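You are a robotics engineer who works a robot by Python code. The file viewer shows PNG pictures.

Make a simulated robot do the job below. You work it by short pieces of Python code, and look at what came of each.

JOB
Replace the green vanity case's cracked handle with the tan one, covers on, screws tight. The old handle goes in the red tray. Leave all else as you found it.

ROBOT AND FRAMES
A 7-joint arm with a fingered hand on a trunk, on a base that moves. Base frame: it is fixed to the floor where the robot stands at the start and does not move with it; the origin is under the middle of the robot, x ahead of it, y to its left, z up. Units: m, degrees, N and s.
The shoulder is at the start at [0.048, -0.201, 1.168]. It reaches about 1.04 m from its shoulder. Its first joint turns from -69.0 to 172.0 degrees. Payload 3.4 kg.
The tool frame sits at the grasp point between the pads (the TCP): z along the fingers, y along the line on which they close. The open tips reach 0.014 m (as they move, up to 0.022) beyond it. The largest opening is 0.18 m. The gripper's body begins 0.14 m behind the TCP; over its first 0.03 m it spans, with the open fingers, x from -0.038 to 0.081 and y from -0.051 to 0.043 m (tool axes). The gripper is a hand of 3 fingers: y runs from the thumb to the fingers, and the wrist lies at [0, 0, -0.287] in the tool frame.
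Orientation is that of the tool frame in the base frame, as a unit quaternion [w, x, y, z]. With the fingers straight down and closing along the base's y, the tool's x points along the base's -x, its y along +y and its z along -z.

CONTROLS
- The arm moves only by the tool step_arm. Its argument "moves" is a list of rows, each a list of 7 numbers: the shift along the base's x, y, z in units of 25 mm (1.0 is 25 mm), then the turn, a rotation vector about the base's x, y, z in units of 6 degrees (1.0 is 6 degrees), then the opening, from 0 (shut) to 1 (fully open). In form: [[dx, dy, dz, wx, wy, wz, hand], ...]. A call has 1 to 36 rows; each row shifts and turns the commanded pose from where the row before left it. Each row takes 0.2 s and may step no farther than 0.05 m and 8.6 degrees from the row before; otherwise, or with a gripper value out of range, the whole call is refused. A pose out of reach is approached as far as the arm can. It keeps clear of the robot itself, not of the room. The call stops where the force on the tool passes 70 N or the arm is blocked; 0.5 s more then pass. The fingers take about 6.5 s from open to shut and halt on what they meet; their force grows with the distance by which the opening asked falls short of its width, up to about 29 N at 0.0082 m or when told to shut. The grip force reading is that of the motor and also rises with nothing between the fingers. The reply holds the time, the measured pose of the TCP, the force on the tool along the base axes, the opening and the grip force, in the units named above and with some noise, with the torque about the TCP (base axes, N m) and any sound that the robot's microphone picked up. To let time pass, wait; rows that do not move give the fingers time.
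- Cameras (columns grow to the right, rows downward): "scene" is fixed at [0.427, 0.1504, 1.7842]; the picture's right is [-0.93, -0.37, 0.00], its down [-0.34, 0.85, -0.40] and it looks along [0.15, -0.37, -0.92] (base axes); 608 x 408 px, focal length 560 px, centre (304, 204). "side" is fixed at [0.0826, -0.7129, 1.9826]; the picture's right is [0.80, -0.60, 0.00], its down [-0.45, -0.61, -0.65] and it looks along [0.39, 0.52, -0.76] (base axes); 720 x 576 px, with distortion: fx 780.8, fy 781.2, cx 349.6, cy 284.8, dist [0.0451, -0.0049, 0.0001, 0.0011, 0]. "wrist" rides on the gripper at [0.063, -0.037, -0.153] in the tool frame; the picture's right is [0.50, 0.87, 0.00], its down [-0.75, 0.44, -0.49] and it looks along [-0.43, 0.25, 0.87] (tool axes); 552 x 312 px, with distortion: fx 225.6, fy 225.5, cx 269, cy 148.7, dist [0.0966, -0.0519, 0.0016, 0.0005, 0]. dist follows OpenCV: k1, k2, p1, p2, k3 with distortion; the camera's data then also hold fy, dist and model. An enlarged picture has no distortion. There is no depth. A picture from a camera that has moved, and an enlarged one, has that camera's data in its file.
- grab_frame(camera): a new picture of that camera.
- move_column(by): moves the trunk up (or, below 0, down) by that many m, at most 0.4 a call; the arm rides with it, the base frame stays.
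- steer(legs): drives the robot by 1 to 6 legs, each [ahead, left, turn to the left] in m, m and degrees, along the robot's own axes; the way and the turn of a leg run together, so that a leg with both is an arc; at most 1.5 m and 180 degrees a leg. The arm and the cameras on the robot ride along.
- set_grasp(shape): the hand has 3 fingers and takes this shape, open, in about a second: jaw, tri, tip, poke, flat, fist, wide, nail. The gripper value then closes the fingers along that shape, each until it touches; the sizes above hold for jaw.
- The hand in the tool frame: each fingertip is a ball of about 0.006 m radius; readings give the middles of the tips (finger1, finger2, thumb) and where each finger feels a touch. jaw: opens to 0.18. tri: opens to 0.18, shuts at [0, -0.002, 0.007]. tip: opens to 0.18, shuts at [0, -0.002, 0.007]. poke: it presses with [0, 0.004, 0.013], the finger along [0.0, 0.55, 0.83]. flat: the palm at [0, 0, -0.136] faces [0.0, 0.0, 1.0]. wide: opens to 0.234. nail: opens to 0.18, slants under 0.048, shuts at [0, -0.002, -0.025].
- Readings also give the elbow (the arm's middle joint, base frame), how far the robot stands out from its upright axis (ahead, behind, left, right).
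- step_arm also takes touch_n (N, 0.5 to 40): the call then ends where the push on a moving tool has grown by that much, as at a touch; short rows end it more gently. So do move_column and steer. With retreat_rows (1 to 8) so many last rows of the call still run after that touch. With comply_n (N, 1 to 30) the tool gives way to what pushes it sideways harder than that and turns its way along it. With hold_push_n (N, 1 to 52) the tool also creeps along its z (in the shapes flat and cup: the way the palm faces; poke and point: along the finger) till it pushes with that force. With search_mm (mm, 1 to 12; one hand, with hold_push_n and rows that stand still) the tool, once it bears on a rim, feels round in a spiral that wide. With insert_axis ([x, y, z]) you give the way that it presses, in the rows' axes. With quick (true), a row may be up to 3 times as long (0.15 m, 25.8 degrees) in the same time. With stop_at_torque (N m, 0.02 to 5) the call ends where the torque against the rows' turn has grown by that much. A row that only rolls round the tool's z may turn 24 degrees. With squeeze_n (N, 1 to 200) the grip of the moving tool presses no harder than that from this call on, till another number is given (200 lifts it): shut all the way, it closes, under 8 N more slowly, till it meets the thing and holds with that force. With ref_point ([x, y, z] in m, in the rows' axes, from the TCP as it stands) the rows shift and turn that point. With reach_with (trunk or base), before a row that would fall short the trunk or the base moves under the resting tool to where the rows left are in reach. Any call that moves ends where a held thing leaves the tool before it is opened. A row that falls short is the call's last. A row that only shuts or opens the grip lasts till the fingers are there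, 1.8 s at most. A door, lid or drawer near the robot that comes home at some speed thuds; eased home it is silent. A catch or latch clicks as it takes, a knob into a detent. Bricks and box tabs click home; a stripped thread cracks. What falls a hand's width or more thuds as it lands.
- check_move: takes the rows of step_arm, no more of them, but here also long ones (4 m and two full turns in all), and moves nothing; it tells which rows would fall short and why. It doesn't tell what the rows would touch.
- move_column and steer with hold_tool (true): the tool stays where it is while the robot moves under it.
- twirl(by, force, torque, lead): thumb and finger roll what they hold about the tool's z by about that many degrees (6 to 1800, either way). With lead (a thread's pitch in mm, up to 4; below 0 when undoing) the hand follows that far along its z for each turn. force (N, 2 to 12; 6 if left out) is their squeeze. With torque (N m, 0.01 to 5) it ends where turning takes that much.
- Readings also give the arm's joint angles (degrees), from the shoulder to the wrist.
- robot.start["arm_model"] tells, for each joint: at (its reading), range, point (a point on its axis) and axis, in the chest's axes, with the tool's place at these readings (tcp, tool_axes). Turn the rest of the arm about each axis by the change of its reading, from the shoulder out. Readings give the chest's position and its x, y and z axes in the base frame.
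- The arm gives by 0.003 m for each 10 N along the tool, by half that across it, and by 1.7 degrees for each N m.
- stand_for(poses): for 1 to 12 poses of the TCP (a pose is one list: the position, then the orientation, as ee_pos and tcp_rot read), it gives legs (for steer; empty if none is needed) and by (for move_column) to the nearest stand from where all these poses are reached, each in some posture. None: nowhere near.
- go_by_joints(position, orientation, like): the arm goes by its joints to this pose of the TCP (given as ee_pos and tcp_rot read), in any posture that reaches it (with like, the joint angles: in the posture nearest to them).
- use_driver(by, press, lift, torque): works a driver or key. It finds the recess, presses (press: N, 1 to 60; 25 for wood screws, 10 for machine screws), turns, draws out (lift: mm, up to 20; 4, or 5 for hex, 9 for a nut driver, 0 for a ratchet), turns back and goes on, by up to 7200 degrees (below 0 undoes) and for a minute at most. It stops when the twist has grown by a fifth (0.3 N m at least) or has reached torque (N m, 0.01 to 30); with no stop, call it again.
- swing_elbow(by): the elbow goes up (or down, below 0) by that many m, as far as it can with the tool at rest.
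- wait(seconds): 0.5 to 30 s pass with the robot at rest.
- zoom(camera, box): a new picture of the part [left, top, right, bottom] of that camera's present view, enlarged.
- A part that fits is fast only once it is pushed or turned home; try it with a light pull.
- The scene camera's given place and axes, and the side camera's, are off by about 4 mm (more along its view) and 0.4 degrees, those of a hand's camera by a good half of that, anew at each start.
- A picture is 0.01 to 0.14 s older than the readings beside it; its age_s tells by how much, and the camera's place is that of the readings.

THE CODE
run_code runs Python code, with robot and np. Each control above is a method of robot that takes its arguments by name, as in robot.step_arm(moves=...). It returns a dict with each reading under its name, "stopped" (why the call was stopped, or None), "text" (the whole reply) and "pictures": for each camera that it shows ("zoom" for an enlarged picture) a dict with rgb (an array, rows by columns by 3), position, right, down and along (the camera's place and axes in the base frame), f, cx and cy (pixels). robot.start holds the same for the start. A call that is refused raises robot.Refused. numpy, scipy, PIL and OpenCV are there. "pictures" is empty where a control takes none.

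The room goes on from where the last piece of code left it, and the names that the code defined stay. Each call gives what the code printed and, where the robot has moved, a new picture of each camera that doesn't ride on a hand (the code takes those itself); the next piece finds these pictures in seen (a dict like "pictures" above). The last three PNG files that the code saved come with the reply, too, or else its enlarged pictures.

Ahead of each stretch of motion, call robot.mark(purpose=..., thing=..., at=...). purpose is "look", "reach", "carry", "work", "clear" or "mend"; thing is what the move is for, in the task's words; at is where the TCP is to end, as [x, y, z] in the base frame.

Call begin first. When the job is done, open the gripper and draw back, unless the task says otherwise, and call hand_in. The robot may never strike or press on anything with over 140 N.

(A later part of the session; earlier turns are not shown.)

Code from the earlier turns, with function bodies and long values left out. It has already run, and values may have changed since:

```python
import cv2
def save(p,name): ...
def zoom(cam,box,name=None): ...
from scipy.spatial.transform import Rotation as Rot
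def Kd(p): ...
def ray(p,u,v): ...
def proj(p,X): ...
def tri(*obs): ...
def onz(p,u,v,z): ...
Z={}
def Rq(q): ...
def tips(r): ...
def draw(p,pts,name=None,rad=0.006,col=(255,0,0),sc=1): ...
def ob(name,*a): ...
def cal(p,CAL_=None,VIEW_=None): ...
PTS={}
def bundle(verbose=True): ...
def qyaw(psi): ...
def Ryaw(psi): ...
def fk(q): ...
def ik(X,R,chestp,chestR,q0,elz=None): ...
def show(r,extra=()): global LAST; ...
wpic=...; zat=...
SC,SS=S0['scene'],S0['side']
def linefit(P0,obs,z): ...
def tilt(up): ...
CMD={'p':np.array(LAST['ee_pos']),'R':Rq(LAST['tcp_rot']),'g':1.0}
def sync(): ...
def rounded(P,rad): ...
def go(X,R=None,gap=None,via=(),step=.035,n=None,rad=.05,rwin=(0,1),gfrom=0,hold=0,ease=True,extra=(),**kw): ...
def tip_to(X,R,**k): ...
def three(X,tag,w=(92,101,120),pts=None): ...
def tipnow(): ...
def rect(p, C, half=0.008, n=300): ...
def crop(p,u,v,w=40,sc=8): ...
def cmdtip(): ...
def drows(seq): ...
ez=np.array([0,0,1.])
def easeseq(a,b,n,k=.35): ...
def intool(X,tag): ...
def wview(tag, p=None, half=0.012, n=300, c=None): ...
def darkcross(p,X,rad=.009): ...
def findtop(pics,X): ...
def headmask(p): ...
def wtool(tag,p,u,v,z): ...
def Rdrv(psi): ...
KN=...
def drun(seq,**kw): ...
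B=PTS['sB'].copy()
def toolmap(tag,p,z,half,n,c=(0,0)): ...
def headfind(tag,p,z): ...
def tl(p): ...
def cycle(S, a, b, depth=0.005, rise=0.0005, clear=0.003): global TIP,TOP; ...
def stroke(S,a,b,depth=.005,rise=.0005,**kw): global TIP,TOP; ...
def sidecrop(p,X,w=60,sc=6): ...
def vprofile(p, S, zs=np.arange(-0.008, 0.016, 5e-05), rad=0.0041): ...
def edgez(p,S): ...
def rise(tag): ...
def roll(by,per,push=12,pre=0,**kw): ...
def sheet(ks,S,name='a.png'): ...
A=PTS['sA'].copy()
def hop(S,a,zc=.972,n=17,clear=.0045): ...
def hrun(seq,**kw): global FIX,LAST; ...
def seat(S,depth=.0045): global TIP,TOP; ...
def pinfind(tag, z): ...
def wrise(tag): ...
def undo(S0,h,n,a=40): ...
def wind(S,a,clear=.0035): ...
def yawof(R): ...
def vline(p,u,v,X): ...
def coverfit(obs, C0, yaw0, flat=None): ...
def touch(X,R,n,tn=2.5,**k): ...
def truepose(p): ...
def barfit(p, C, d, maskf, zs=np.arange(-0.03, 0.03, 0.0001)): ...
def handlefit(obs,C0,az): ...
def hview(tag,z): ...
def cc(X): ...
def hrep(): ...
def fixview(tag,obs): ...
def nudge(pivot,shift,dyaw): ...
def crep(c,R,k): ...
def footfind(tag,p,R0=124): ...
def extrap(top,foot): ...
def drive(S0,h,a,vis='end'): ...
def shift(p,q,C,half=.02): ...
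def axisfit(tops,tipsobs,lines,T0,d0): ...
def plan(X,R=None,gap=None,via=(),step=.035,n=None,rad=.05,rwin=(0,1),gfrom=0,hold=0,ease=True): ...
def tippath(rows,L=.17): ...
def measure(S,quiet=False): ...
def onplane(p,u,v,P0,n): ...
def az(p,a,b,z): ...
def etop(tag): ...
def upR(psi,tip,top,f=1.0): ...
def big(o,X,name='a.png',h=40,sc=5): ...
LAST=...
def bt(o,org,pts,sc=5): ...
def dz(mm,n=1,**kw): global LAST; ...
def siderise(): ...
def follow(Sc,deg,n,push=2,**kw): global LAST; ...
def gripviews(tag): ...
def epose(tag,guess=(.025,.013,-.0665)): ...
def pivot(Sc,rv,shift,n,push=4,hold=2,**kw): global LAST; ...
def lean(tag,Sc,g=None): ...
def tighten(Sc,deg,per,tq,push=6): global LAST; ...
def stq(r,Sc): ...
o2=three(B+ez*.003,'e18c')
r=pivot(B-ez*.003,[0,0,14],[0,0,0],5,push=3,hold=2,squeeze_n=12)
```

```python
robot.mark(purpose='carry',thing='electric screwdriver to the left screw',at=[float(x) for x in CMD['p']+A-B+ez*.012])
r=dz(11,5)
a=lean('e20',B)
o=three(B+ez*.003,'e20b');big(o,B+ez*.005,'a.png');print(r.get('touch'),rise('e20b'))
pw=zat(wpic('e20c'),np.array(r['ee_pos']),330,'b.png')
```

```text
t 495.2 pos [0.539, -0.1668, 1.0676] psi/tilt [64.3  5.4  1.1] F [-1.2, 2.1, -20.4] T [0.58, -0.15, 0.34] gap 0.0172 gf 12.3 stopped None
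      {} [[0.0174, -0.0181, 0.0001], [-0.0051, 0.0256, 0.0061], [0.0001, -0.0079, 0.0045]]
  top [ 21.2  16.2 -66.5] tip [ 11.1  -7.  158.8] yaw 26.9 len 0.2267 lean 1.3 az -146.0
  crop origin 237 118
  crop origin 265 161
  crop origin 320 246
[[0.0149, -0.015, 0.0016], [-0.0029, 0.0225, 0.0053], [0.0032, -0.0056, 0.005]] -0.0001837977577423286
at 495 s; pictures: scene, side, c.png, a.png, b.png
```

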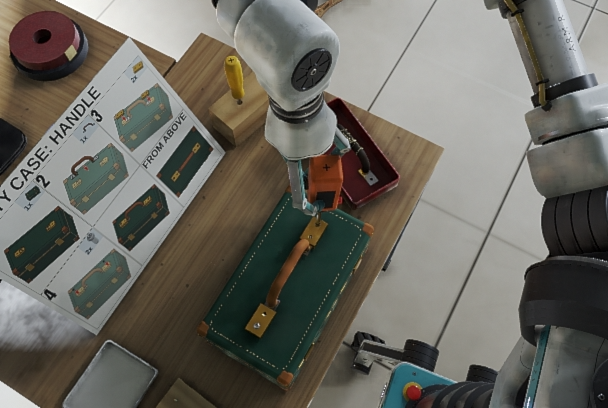

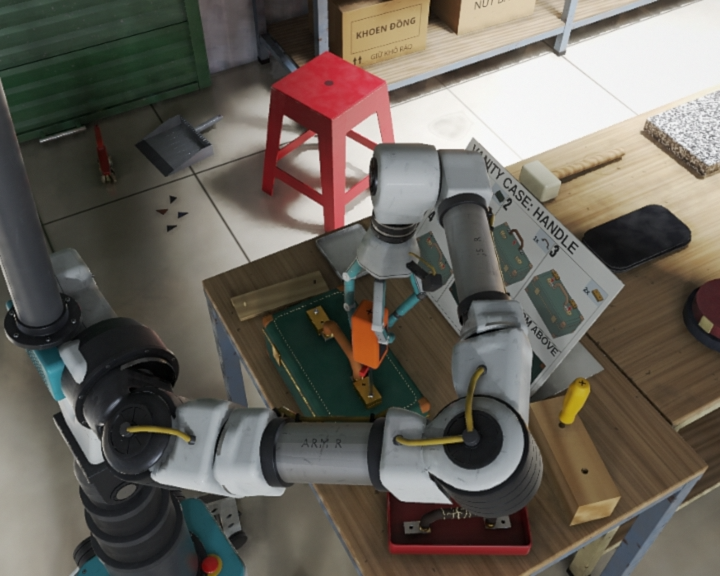

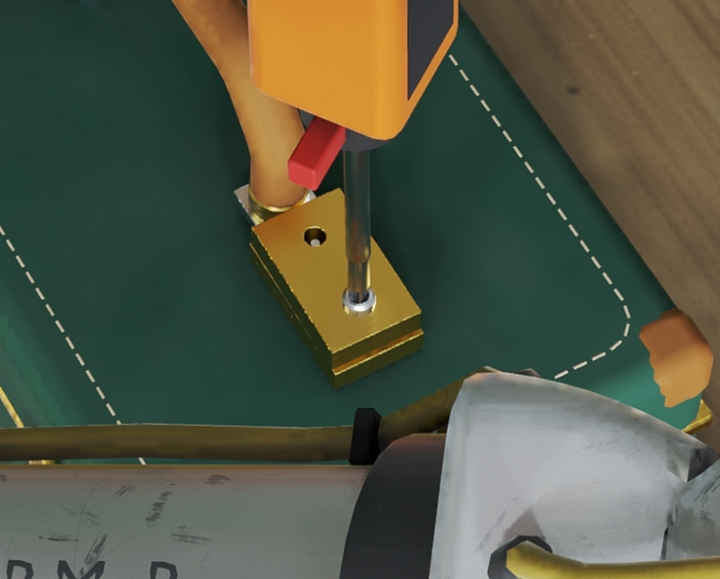

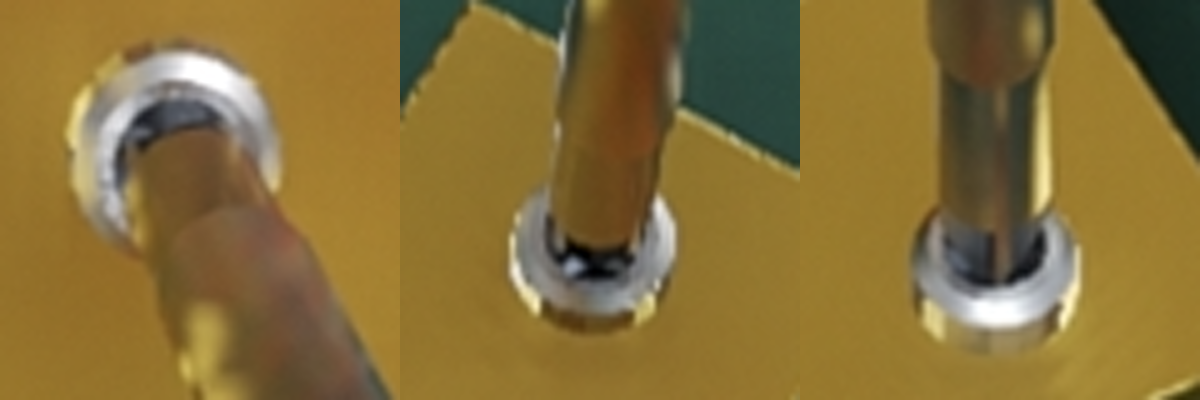

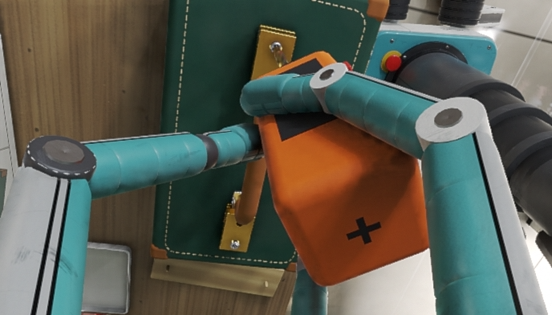

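```python
def turnabout(Sc,deg,dzmm,n,hold=1,**kw):
    Rz=Rot.from_rotvec(ez*np.radians(deg));X=Sc+Rz.apply(CMD['p']-Sc)+ez*dzmm/1000
    r=go(X,Rz*CMD['R'],n=n,ease=False,hold=hold,extra=('fingertips',),**kw);print('  screw torque',stq(r,Sc));return r
robot.mark(purpose='mend',thing='bit caught in the right screw',at=[float(x) for x in CMD['p']])
r=turnabout(B,10,-3.5,3)
a=lean('e21',B)
o=three(B+ez*.003,'e21b');big(o,B+ez*.005,'a.png');print(rise('e21b'))
pw=zat(wpic('e21c'),np.array(r['ee_pos']),330,'b.png')
```

```text
t 496.7 pos [0.5377, -0.1666, 1.0684] psi/tilt [73.8  5.6 -0.9] F [0.8, -0.3, 1.2] T [0.0, -0.06, -0.01] gap 0.0082 gf 0.1 stopped stopped in row 4: the held thing left the tool; the commanded pose is now the measured one
  fingertips [[0.009, 0.0013, 0.0057], [-0.0019, 0.0048, 0.0056], [-0.0002, -0.0072, 0.0067]]
  * joints allow a turn about the tool's z of [100.0, -250.0]
  * heard thud, thud
  * stopped in row 4 the held thing left the tool; the commanded pose is now the measured one
  rows 4 err mm [ 1.3 -0.5 -0. ] deg [-0.24  0.16 -0.07]
  screw torque -0.02
Traceback (most recent call last):
  File "code152", line 6, in <module>
    a=lean('e21',B)
  File "code147", line 10, in lean
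    top,Tw,yaw,pt=epose(tag,GT[0] if g is None else g);GT[0]=top;a=Tw-(Sc-ez*.003)
                  ~~~~~^^^^^^^^^^^^^^^^^^^^^^^^^^^^^^^
  File "code146", line 4, in epose
    top=wtool(tag,pt,*uv,g[2]);Tw=P_+R_.apply(top)
TypeError: Value after * must be an iterable, not NoneType
at 497 s; pictures: scene, side, 1082_zoom.png
```

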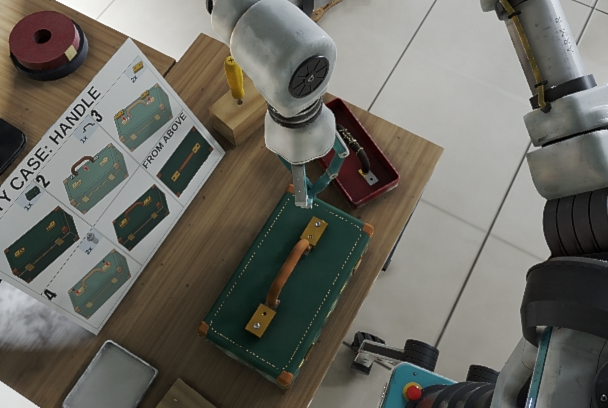

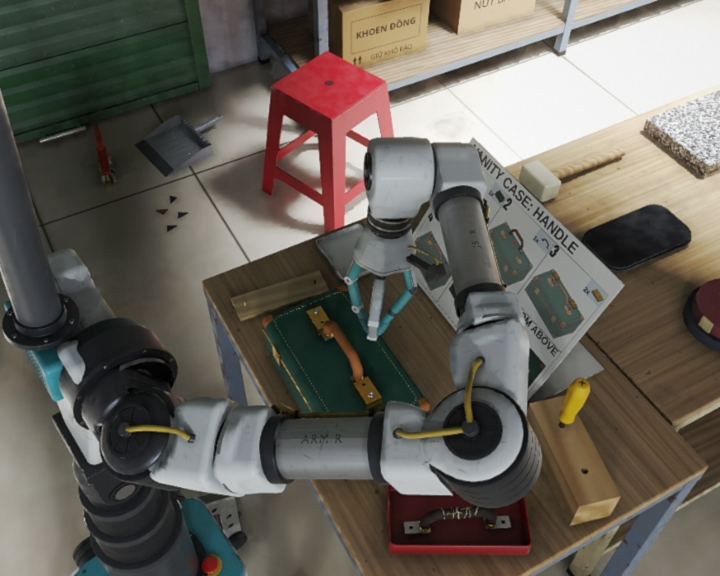

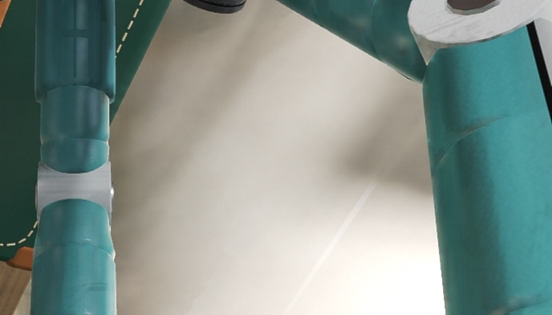

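```python
W=wpic('f1');save(cv2.resize(W['rgb'],None,fx=2,fy=2,interpolation=cv2.INTER_CUBIC),'a.png')
p1=zoom('scene',[330,130,608,408],'b.png');p2=zoom('side',[120,330,440,576],'c.png')
```

```text
at 499 s; pictures: a.png, b.png, c.png
```

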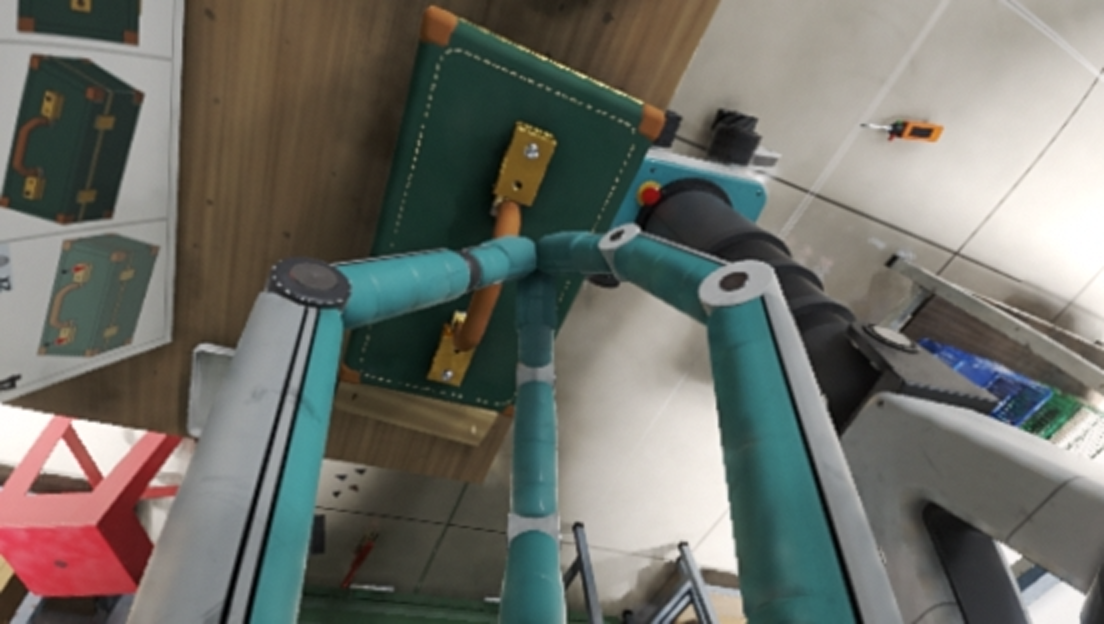

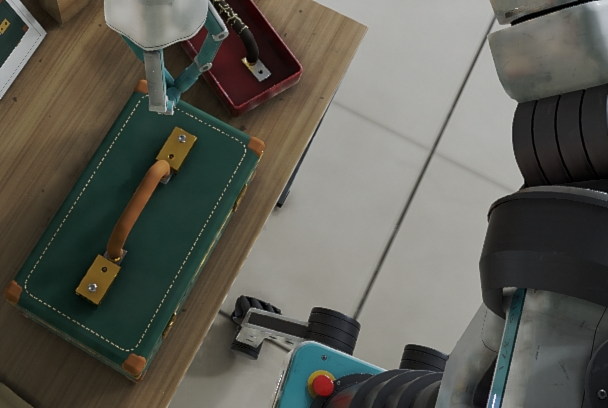

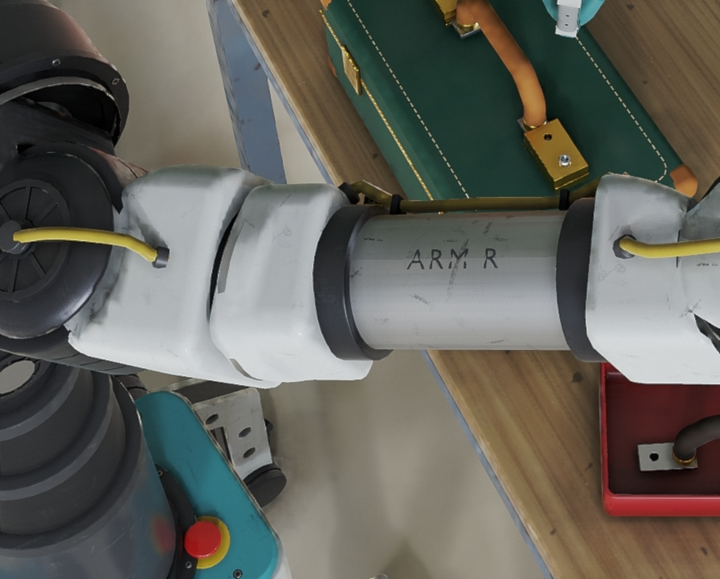

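```python
W=wpic('f1');Xf=onz(cal(W),453,65,.02);print(Xf)
pf=zat(W,Xf,92,'a.png')
print(proj(cal(SC),Xf),proj(cal(SS),Xf))
try:
    p1=zat(SC,Xf,150,'b.png');p2=zat(SS,Xf,200,'c.png')
except Exception as e: print(e)
print(robot.start['arm_model'])
print(LAST['text'])
```

```text
[-0.5517 -0.2637  0.02  ]
[[664.57   435.3227]] [[ -78.6827 1000.8082]]
{'at': [45.25, 108.92, -16.58, 117.93, -65.26, 104.11, 111.76], 'range': [[-66.0, 170.0], [-23.0, 147.0], [-147.0, 147.0], [2.0, 144.0], [-164.0, 164.0], [-115.0, 115.0], [-172.0, 172.0]], 'point': [[0.0182, -0.1191, 0.0012], [0.0181, -0.1941, 0.0016], [-0.0086, -0.3031, 0.0286], [-0.0431, -0.5604, 0.1073], [0.0626, -0.5473, 0.1584], [0.2491, -0.3981, 0.234], [0.2544, -0.3987, 0.1793]], 'axis': [[-0.0006, -1.0, 0.0059], [-0.7029, -0.0038, -0.7113], [-0.2312, -0.9445, 0.2335], [-0.4442, 0.316, 0.8384], [0.8731, 0.3627, 0.3258], [-0.3685, 0.9285, -0.0461], [0.0967, -0.011, -0.9953]], 'slides': [False, False, False, False, False, False, False], 'tcp': [0.2768, -0.4012, -0.0518], 'tool_axes': [[-0.9953, -0.0006, -0.0967], [0.0005, 0.9999, -0.011], [0.0967, -0.011, -0.9953]]}
time_s: 496.7
ee_pos: [0.5377, -0.1666, 1.0684]
tcp_rot: [-0.044, -0.599, 0.799, 0.023]
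contact_force: [0.8, -0.3, 1.2]
torque: [0.0, -0.06, -0.01]
finger_gap: 0.0082
gripper_force: 0.1
shape: jaw
fingertips: [[0.009, 0.0013, 0.0057], [-0.0019, 0.0048, 0.0056], [-0.0002, -0.0072, 0.0067]]
joint angles: [124.6, 50.3, -98.7, 110.3, -63.4, 100.5, 76.7]
elbow: [0.4189, -0.4739, 1.299]
joints allow a turn about the tool's z of: [100.0, -250.0]
trunk travel left (down, up): [-0.279, 0.264]
robot x, y, heading: [0.1286, 0.0015, -0.2]
stands out: [0.54, 0.272, 0.237, 0.557]
chest position: [0.1632, -0.0053, 1.1719]
chest axes: [[0.9955, -0.001, -0.0952], [0.0015, 1.0, 0.0044], [0.0952, -0.0045, 0.9954]]
heard: thud, thud
stopped in row 4: the held thing left the tool; the commanded pose is now the measured one
at 499 s; pictures: a.png, b.png, c.png
```

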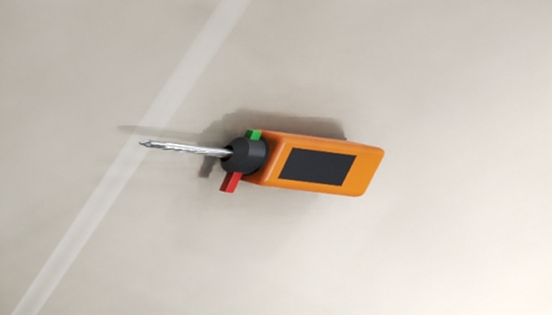

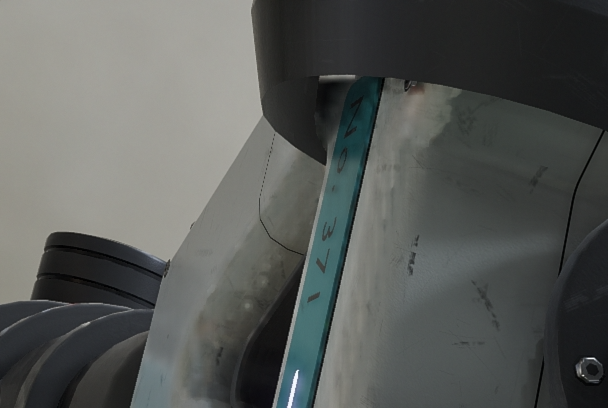

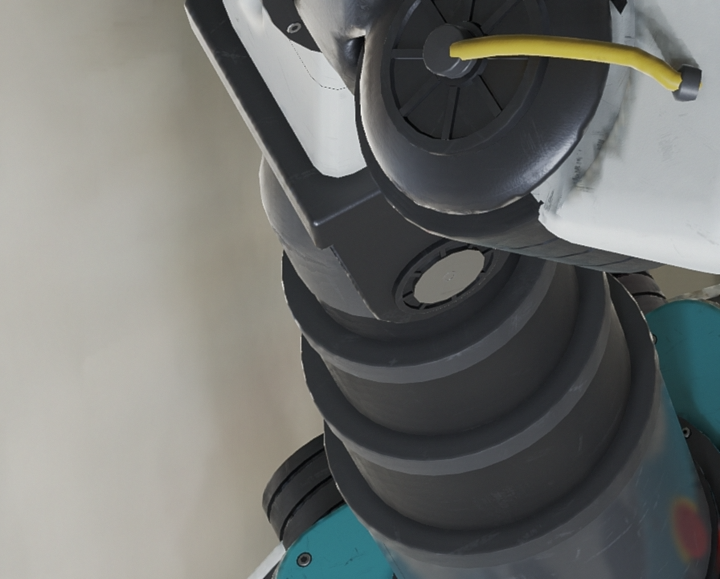

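```python
c=cal(pf)
tipF=onz(c,139,143,.02);pan=[onz(c,*q,.04) for q in [(292,149),(356,156),(340,186),(277,179)]];redF=onz(c,227,190,.02);grF=onz(c,254,131,.02)
print(tipF,np.array(pan),redF,grF)
pc=np.mean(pan,0);t=(tipF-pc);t[2]=0;print('tip to panel centre',np.linalg.norm(t));t/=np.linalg.norm(t);Rd=redF-grF;print('bar',np.linalg.norm(Rd));Rd/=np.linalg.norm(Rd)
print('t az',np.degrees(np.arctan2(t[1],t[0])),'R az',np.degrees(np.arctan2(Rd[1],Rd[0])),'P1',np.cross(Rd,t))
def floormap(ps,C,half,n=800,z=0.):
    s=np.linspace(half,-half,n);gx,gy=np.meshgrid(s,s,indexing='ij');X=np.stack([C[0]+gx,C[1]+gy,np.full_like(gx,z)],-1).reshape(-1,3);im=np.zeros((n,n,3),np.uint8)
    for p in ps:
        q=cal(p);uv=proj(q,X).reshape(n,n,2).astype(np.float32);d=X-q['position'];ok=((d@q['along'])/np.linalg.norm(d,axis=1)>.55).reshape(n,n)
        H,Wd=p['rgb'].shape[:2];ok&=(uv[...,0]>=0)&(uv[...,0]<Wd-1)&(uv[...,1]>=0)&(uv[...,1]<H-1)
        im[ok]=cv2.remap(p['rgb'],uv[...,0],uv[...,1],cv2.INTER_CUBIC)[ok]
    for g in np.arange(-3,3.01,.5):
        i=int((half-(g-C[0]))/(2*half)*n);j=int((half-(g-C[1]))/(2*half)*n)
        if 0<=i<n: cv2.line(im,(0,i),(n,i),(255,0,255),1);cv2.putText(im,'x%.1f'%g,(2,i-2),0,.45,(255,0,255))
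        if 0<=j<n: cv2.line(im,(j,0),(j,n),(255,0,255),1);cv2.putText(im,'y%.1f'%g,(j+2,12),0,.45,(255,0,255))
    return im
save(floormap([W],(-.6,-.2),1.6),'a.png')
zoom('wrist',[330,0,552,130],'b.png');zoom('wrist',[330,100,552,230],'c.png');
```

```text
[-0.4201 -0.2476  0.02  ] [[-0.5452 -0.2742  0.04  ]
 [-0.6081 -0.2824  0.04  ]
 [-0.6104 -0.257   0.04  ]
 [-0.5478 -0.2491  0.04  ]] [-0.5258 -0.2306  0.02  ] [-0.5192 -0.2801  0.02  ]
tip to panel centre 0.15886237775073012
bar 0.04998723323658524
t az 6.537216842684296 R az 97.56985188370408 P1 [ 0.      0.     -0.9998]
at 499 s; pictures: a.png, b.png, c.png
```

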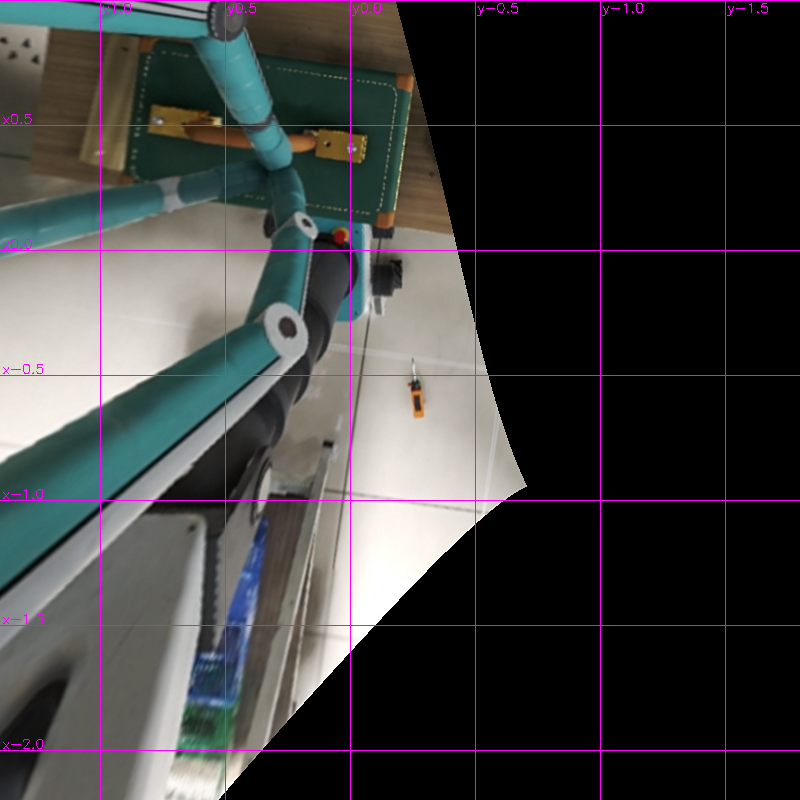

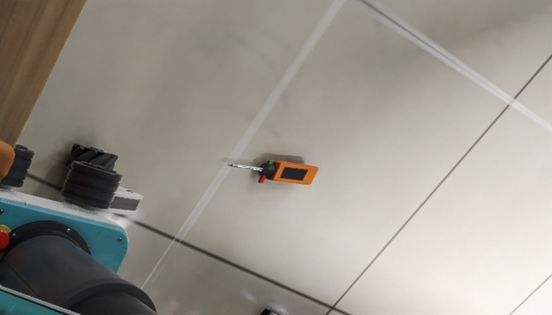

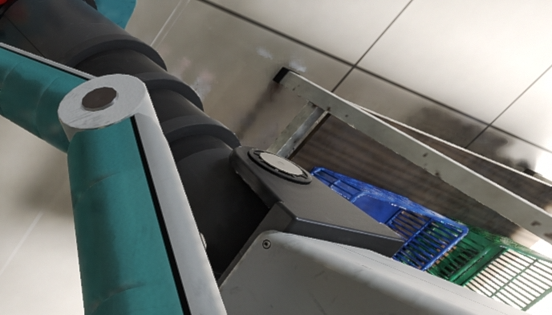

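```python
from scipy.optimize import least_squares
AM=robot.start['arm_model'];JR=np.array(AM['range'])
def fk(q,cp=None,ca=None):
    cp=np.array(LAST['chest position']) if cp is None else cp;ca=np.array(LAST['chest axes']).T if ca is None else ca
    R=np.eye(3);t=np.zeros(3);pts=[]
    for i in range(7):
        p=np.array(AM['point'][i]);a=np.array(AM['axis'][i]);pts.append(R@p+t)
        Ri=Rot.from_rotvec(a/np.linalg.norm(a)*np.radians(q[i]-AM['at'][i])).as_matrix();t=t+R@(p-Ri@p);R=R@Ri
    return cp+ca@(R@np.array(AM['tcp'])+t),Rot.from_matrix(ca@R@np.array(AM['tool_axes']).T),np.array([cp+ca@p for p in pts])
def ik(X,R,q0,cp=None,ca=None,w=.002):
    q0=np.clip(np.array(q0,float),JR[:,0]+1,JR[:,1]-1)
    def f(q):
        p,Rr,_=fk(q,cp,ca);return np.r_[(p-X)*100,(Rr*R.inv()).as_rotvec()*30,(q-q0)*w]
    s=least_squares(f,q0,bounds=(JR[:,0],JR[:,1]));return s.x,np.linalg.norm(s.fun[:6])
def chest(x,y,h,dz=0):
    x0,y0,h0=0.1286,0.0015,-0.2;Rz=Rot.from_rotvec(ez*np.radians(h-h0)).as_matrix()
    return np.array([x,y,dz])+Rz@(np.array([0.1632,-0.0053,1.1719])-[x0,y0,0]),Rz@np.array([[0.9955,-0.001,-0.0952],[0.0015,1.0,0.0044],[0.0952,-0.0045,0.9954]]).T
p,R_,pts=fk(LAST['joint angles']);print(p,LAST['ee_pos'],np.degrees((R_*Rq(LAST['tcp_rot']).inv()).magnitude()),pts[3],LAST['elbow'])
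XF=np.r_[pc[:2]+t[:2]*.003,.027];RF=Ryaw(7)
for st in [(-.1,-.05,-60),(-.12,-.1,-60),(-.1,-.12,-75),(-.08,-.12,-90),(-.15,-.03,-45)]:
    cp,ca=chest(*st,-.275)
    for q0 in ([0,40,-90,50,0,0,0],[30,60,-90,50,-60,40,0],[-20,40,0,50,0,0,0]):
        q,e=ik(XF,RF,q0,cp,ca);print(st,q.round(),round(e,2),fk(q,cp,ca)[2][3].round(2))
qt=lambda R:[float(x) for x in np.roll(R.as_quat(),1)]
print(robot.stand_for(poses=[[float(x) for x in XF]+qt(RF)])['text'])
pa=zat(SS,(A+B)/2,170);draw(cal(pa),[A,B]+[PTS[k] for k in ('A1','A2','A3','B1','B2','B3','B4')],'c.png',rad=.001)
ob=[zat(wpic('f2'),B,92),zat(SC,B,101),zat(SS,B,120)];Z['f2']=ob;big(ob,B,'b.png');print(rise('f2'))
```

```text
[ 0.5355 -0.16    1.0712] [0.5377, -0.1666, 1.0684] 0.3318592411917392 [ 0.4189 -0.4754  1.299 ] [0.4189, -0.4739, 1.299]
(-0.1, -0.05, -60) [  18.   52. -135.   50.  -87.  -23.   49.] 0.01 [-0.48 -0.37  0.64]
(-0.1, -0.05, -60) [  11.   55. -118.   50. -100.  -17.   50.] 0.0 [-0.5  -0.35  0.65]
(-0.1, -0.05, -60) [-35.  46. -34.  53. -49.   7. -54.] 0.0 [-0.56 -0.19  0.66]
(-0.12, -0.1, -60) [   6.   54. -117.   55.  -81.  -21.   30.] 0.0 [-0.53 -0.39  0.65]
(-0.12, -0.1, -60) [  -1.   55. -103.   55.  -88.  -17.   29.] 0.0 [-0.54 -0.37  0.65]
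(-0.12, -0.1, -60) [-39.  43. -32.  57. -52.   3. -53.] 0.0 [-0.58 -0.21  0.67]
(-0.1, -0.12, -75) [-18.  56. -63.  59. -46.  -1. -51.] 0.0 [-0.59 -0.22  0.67]
(-0.1, -0.12, -75) [  16.   57. -114.   56.  -97.   -9.   28.] 0.01 [-0.57 -0.33  0.66]
(-0.1, -0.12, -75) [-18.  55. -61.  58. -54.   1. -44.] 0.0 [-0.59 -0.22  0.67]
(-0.08, -0.12, -90) [  17.   58. -103.   58.  -45.    1.  -45.] 0.0 [-0.59 -0.21  0.67]
(-0.08, -0.12, -90) [ 11.  58. -87.  55. -72.   8. -26.] 0.0 [-0.59 -0.2   0.66]
(-0.08, -0.12, -90) [ -6.  54. -52.  55. -96.  20. -23.] 0.0 [-0.58 -0.14  0.65]
(-0.15, -0.03, -45) [   1.   51. -118.   52.  -78.  -26.   45.] 0.0 [-0.48 -0.39  0.64]
(-0.15, -0.03, -45) [  -6.   53. -102.   52.  -87.  -21.   43.] 0.0 [-0.5  -0.37  0.65]
(-0.15, -0.03, -45) [-45.  35. -22.  55. -46.   5. -55.] 0.0 [-0.56 -0.2   0.67]
legs: [[-0.6, 0.0, 0.0], [0.0, 0.0, -15.0]]
by: -0.2
  crop origin 235 116
  crop origin 264 164
  crop origin 320 250
-0.00018036136374674082
at 499 s; pictures: scene, side, c.png, b.png
```

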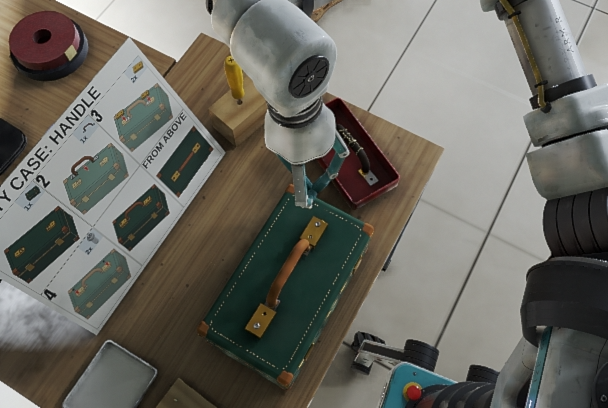

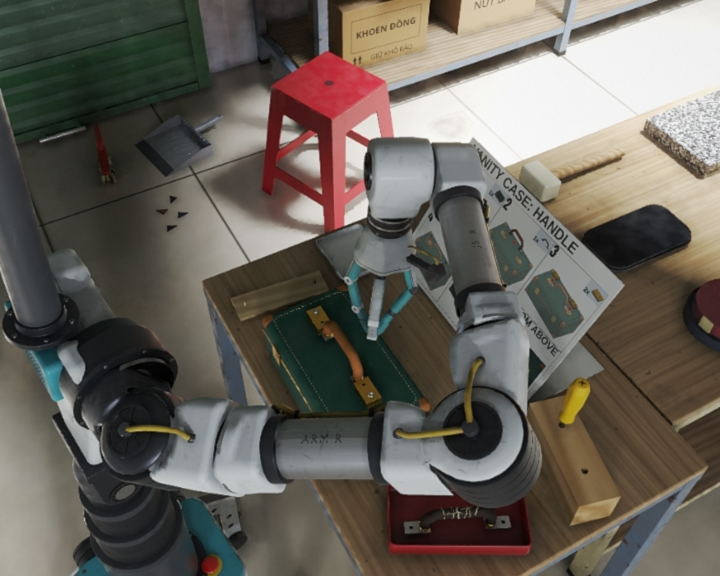

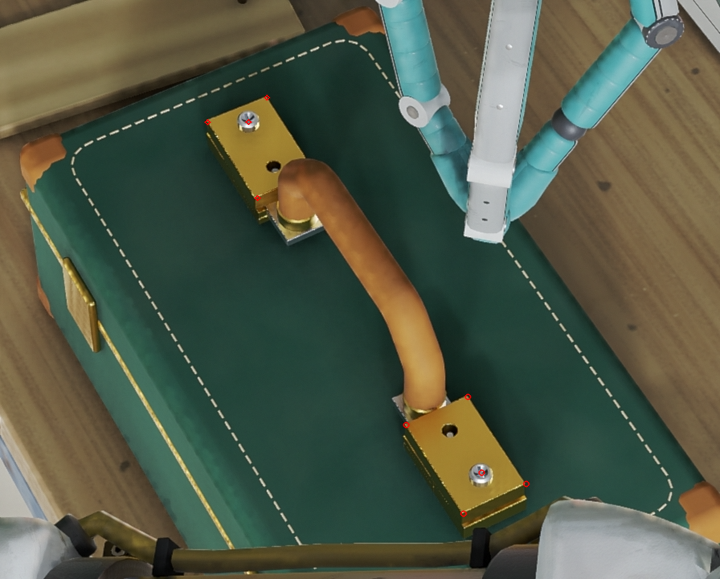

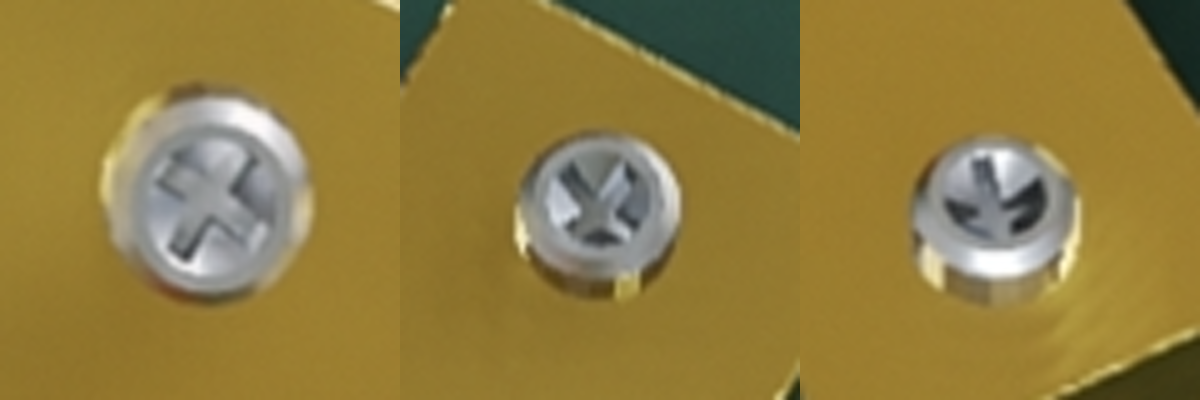

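```python
def patch(p,X,h=40):
    return cv2.cvtColor(rect(p,X,.02,200),cv2.COLOR_RGB2GRAY).astype(np.float32)
Xc=PTS['B2']
print('case shift (0.2 mm px)',cv2.phaseCorrelate(patch(Z['e8'][2],Xc),patch(Z['f2'][2],Xc),cv2.createHanningWindow((200,200),cv2.CV_32F)))
th=np.radians(-60);dl=np.array([-.10-.1286,-.08-.0015,0]);leg=Rot.from_rotvec(-ez*th/2).apply(dl)[:2]*(th/2)/np.sin(th/2);print(leg)
robot.mark(purpose='mend',thing='dropped electric screwdriver',at=[float(x) for x in XF])
r=robot.steer(legs=[[float(leg[0]),float(leg[1]),-60]]);LAST=r;print(r['text']);sync()
W=wpic('f3');save(cv2.resize(W['rgb'],None,fx=2,fy=2,interpolation=cv2.INTER_CUBIC),'a.png');save(floormap([W],(-.1,-.3),1.2),'b.png')
```

```text
case shift (0.2 mm px) ((0.1853877673864588, -0.09876695674282132), 0.6121141916036605)
[-0.1646 -0.1936]
time_s: 502.0
ee_pos: [-0.0301, -0.5141, 1.0687]
tcp_rot: [-0.027, -0.127, 0.991, 0.042]
contact_force: [0.8, -0.5, -1.1]
torque: [0.03, 0.01, -0.01]
finger_gap: 0.0
gripper_force: 2.8
shape: jaw
fingertips: [[0.0049, 0.0037, 0.0069], [-0.0032, 0.0037, 0.0074], [-0.0006, -0.005, 0.0068]]
joint angles: [124.6, 50.3, -98.7, 110.3, -63.4, 100.5, 76.7]
elbow: [-0.3597, -0.5701, 1.3002]
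trunk travel left (down, up): [-0.279, 0.264]
robot x, y, heading: [-0.0964, -0.082, -59.4]
stands out: [0.54, 0.269, 0.261, 0.557]
chest position: [-0.085, -0.1105, 1.172]
chest axes: [[0.5094, -0.8553, -0.0952], [0.8594, 0.5113, 0.0045], [0.0449, -0.0841, 0.9954]]
at 502 s; pictures: scene, side, a.png, b.png
```

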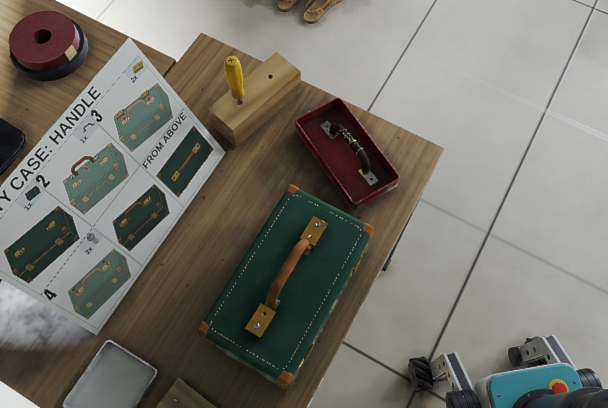

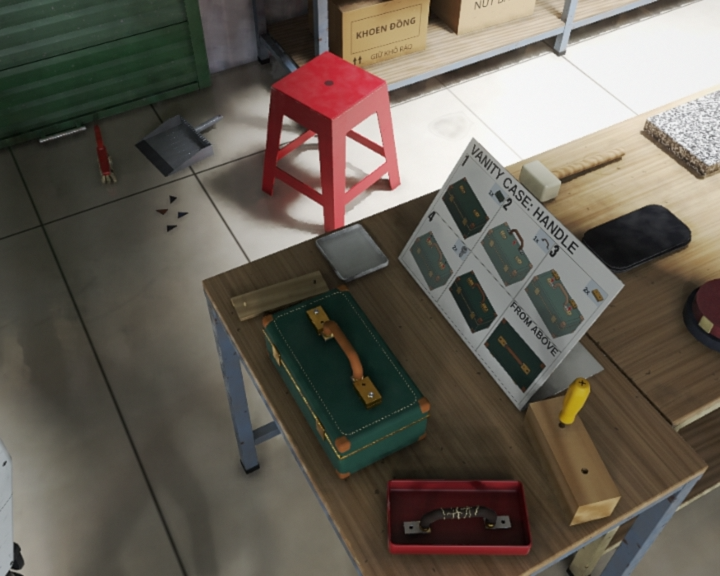

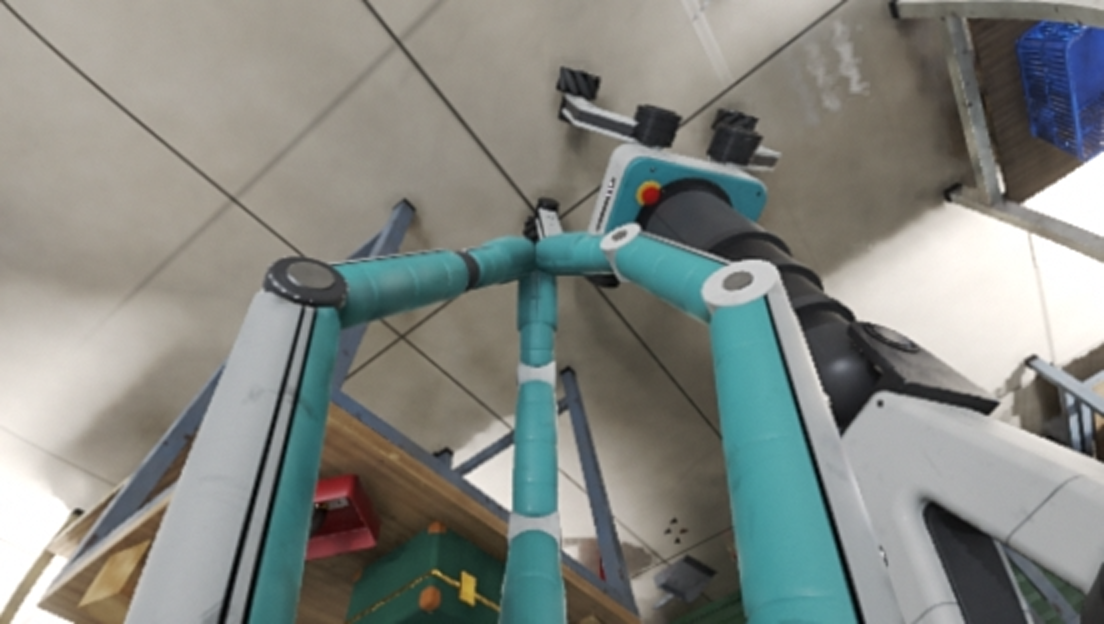

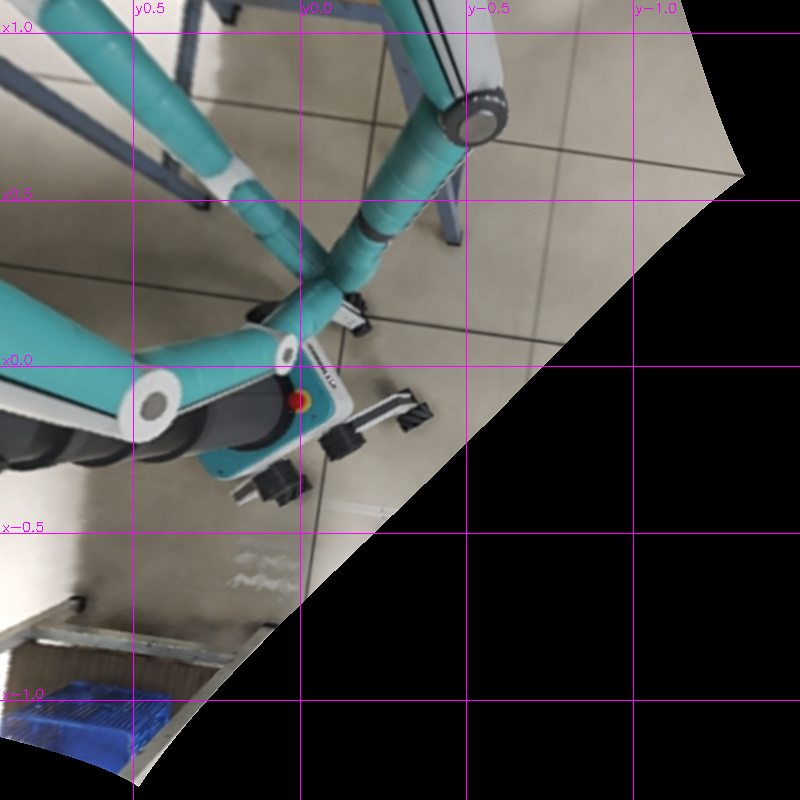

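```python
robot.mark(purpose='mend',thing='dropped electric screwdriver',at=[float(x) for x in XF])
r=robot.move_column(by=-.26);LAST=r;show(r);sync();print(r['joint angles'],r['trunk travel left (down, up)'])
X=XF+ez*.075;via=[np.array([-.36,-.54,.56]),np.array([-.57,-.29,.25])]
rows,_,_,_=plan(X,RF,.12,via,.045,None,.15)
print(len(rows),robot.check_move(moves=rows)['text'])
r=go(X,RF,gap=.12,via=via,step=.045,rad=.15,squeeze_n=200);print(r['joint angles'],r['elbow'],r['fingertips'])
W=wpic('f4');save(cv2.resize(W['rgb'],None,fx=2,fy=2,interpolation=cv2.INTER_CUBIC),'a.png');pf2=zat(W,XF+t*.05,330,'b.png')
```

```text
t 505.7 pos [-0.0315, -0.5142, 0.8091] psi/tilt [14.3  3.4  4.2] F [-1.4, 0.6, 0.3] T [0.01, -0.01, 0.01] gap 0.0 gf 3.3 stopped None
[125.8, 49.6, -59.1, 129.6, -58.9, 114.9, 104.7] [-0.019, 0.524]
36 would fall short: row 10, 11, 12, 14, 27, 28, 29, 30, 31, 32, 33, 34, 35, 36 (row 10: joint 4 at its end (1 is at the shoulder); short by 0.019 m and 0.0 degrees; another posture of the arm reaches the last pose; with reach_with the robot looks for a place from which the rows are in reach)
fingertips at the last pose, as now bent (base frame): [[-0.581, -0.262, 0.095], [-0.572, -0.261, 0.094], [-0.575, -0.27, 0.095]]
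Traceback (most recent call last):
  File "code158", line 6, in <module>
    r=go(X,RF,gap=.12,via=via,step=.045,rad=.15,squeeze_n=200);print(r['joint angles'],r['elbow'],r['fingertips'])
  File "code19", line 38, in go
    assert c.startswith('every row'),c
           ~~~~~~~~~~~~^^^^^^^^^^^^^
AssertionError: would fall short: row 10, 11, 12, 14, 27, 28, 29, 30, 31, 32, 33, 34, 35, 36 (row 10: joint 4 at its end (1 is at the shoulder); short by 0.019 m and 0.0 degrees; another posture of the arm reaches the last pose; with reach_with the robot looks for a place from which the rows are in reach)
fingertips at the last pose, as now bent (base frame): [[-0.581, -0.262, 0.095], [-0.572, -0.261, 0.094], [-0.575, -0.27, 0.095]]
at 506 s; pictures: scene, side
```

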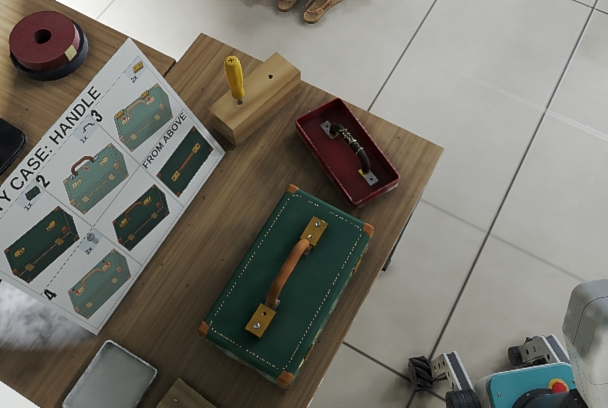

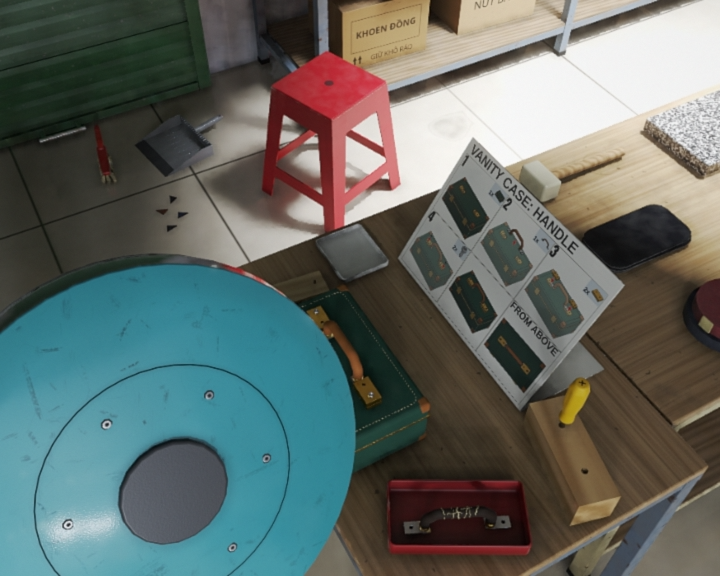

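```python
def chk(X,R,via,rwin=(0,1),step=.049,rad=.15,n=None,ease=False):
    rows,_,_,_=plan(X,R,None,via,step,n,rad,rwin,0,0,ease)
    if len(rows)>36: rows,_,_,_=plan(X,R,None,via,.2,36,rad,rwin,0,0,ease)
    return len(rows),robot.check_move(moves=rows)['text'].split('\n')[0][:230]
print(fk(LAST['joint angles'])[2].round(3))
for via in ([(-.3,-.64,.6),(-.55,-.38,.25)],[(-.15,-.6,.45),(-.45,-.45,.2)],[(-.1,-.55,.3),(-.4,-.45,.17)],[(-.45,-.62,.7),(-.66,-.35,.4)],[(-.25,-.57,.4)],[(-.2,-.52,.25)]):
    print(via,chk(X,RF,[np.array(v) for v in via]))
```

```text
[[-0.111 -0.298  0.902]
 [-0.175 -0.337  0.902]
 [-0.212 -0.446  0.907]
 [-0.274 -0.709  0.937]
 [-0.172 -0.69   0.995]
 [-0.008 -0.532  1.098]
 [-0.011 -0.528  1.043]]
[(-0.3, -0.64, 0.6), (-0.55, -0.38, 0.25)] (22, 'would fall short: row 18, 19, 20, 21, 22 (row 18: joint 2, 3 at its end (1 is at the shoulder); short by 0.025 m and 0.0 degrees; another posture of the arm reaches the last pose; with reach_with the robot looks for a place from w')
[(-0.15, -0.6, 0.45), (-0.45, -0.45, 0.2)] (21, 'every row is in reach')
[(-0.1, -0.55, 0.3), (-0.4, -0.45, 0.17)] (23, 'every row is in reach')
[(-0.45, -0.62, 0.7), (-0.66, -0.35, 0.4)] (24, 'would fall short: row 20, 21, 22, 23, 24 (row 20: joint 2, 3 at its end (1 is at the shoulder); short by 0.047 m and 1.0 degrees; another posture of the arm reaches the last pose; with reach_with the robot looks for a place from w')
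[(-0.25, -0.57, 0.4)] (21, 'would fall short: row 16, 17, 18, 19, 20, 21 (row 16: joint 3, 5 at its end (1 is at the shoulder); short by 0.034 m and 1.0 degrees; another posture of the arm reaches the last pose; with reach_with the robot looks for a place fr')
[(-0.2, -0.52, 0.25)] (22, 'every row is in reach')
at 506 s; pictures: scene, side
```

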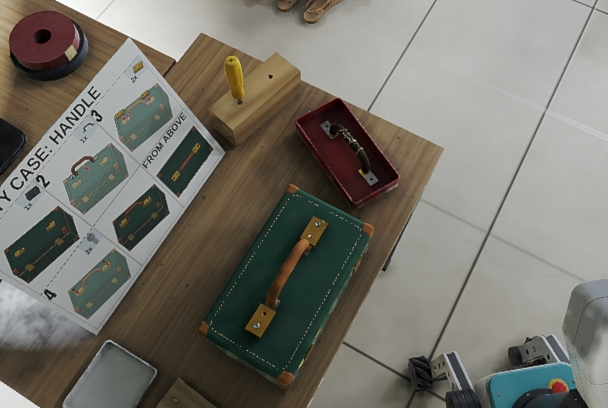

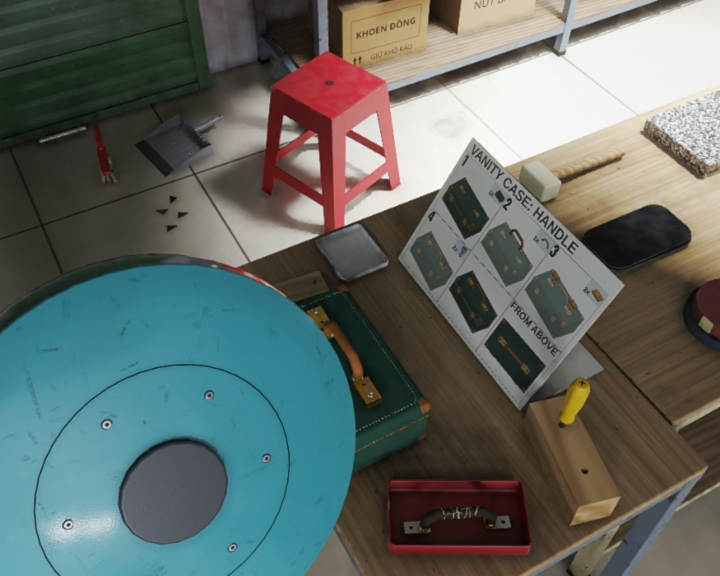

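```python
via=[np.array([-.13,-.58,.38]),np.array([-.43,-.45,.18])]
print(chk(XF,RF,via+[X],rad=.1))
r=go(X,RF,gap=.12,via=via,step=.049,rad=.15,squeeze_n=200);print(r['joint angles'],r['elbow'],r['fingertips'])
W=wpic('f4');save(cv2.resize(W['rgb'],None,fx=2,fy=2,interpolation=cv2.INTER_CUBIC),'a.png');pf2=zat(W,XF+t*.04,330,'b.png')
```

```text
(23, 'every row is in reach')
t 514.6 pos [-0.5768, -0.2641, 0.1025] psi/tilt [7.3 0.3 0.3] F [-0.7, -0.1, -0.2] T [-0.04, 0.0, -0.01] gap 0.1206 gf 0.0 stopped None
  * joints allow a turn about the tool's z of [140.0, -240.0]
  rows 35 err mm [-1.9  1.2  0.5] deg [0.33 0.25 0.34]
[-22.2, 55.5, -35.4, 63.8, -147.1, -6.9, 53.2] [-0.5315, -0.3406, 0.7428] [[0.058, 0.0331, 0.0072], [-0.0579, 0.0337, 0.0069], [-0.001, -0.0665, 0.0064]]
at 515 s; pictures: scene, side, a.png, b.png
```

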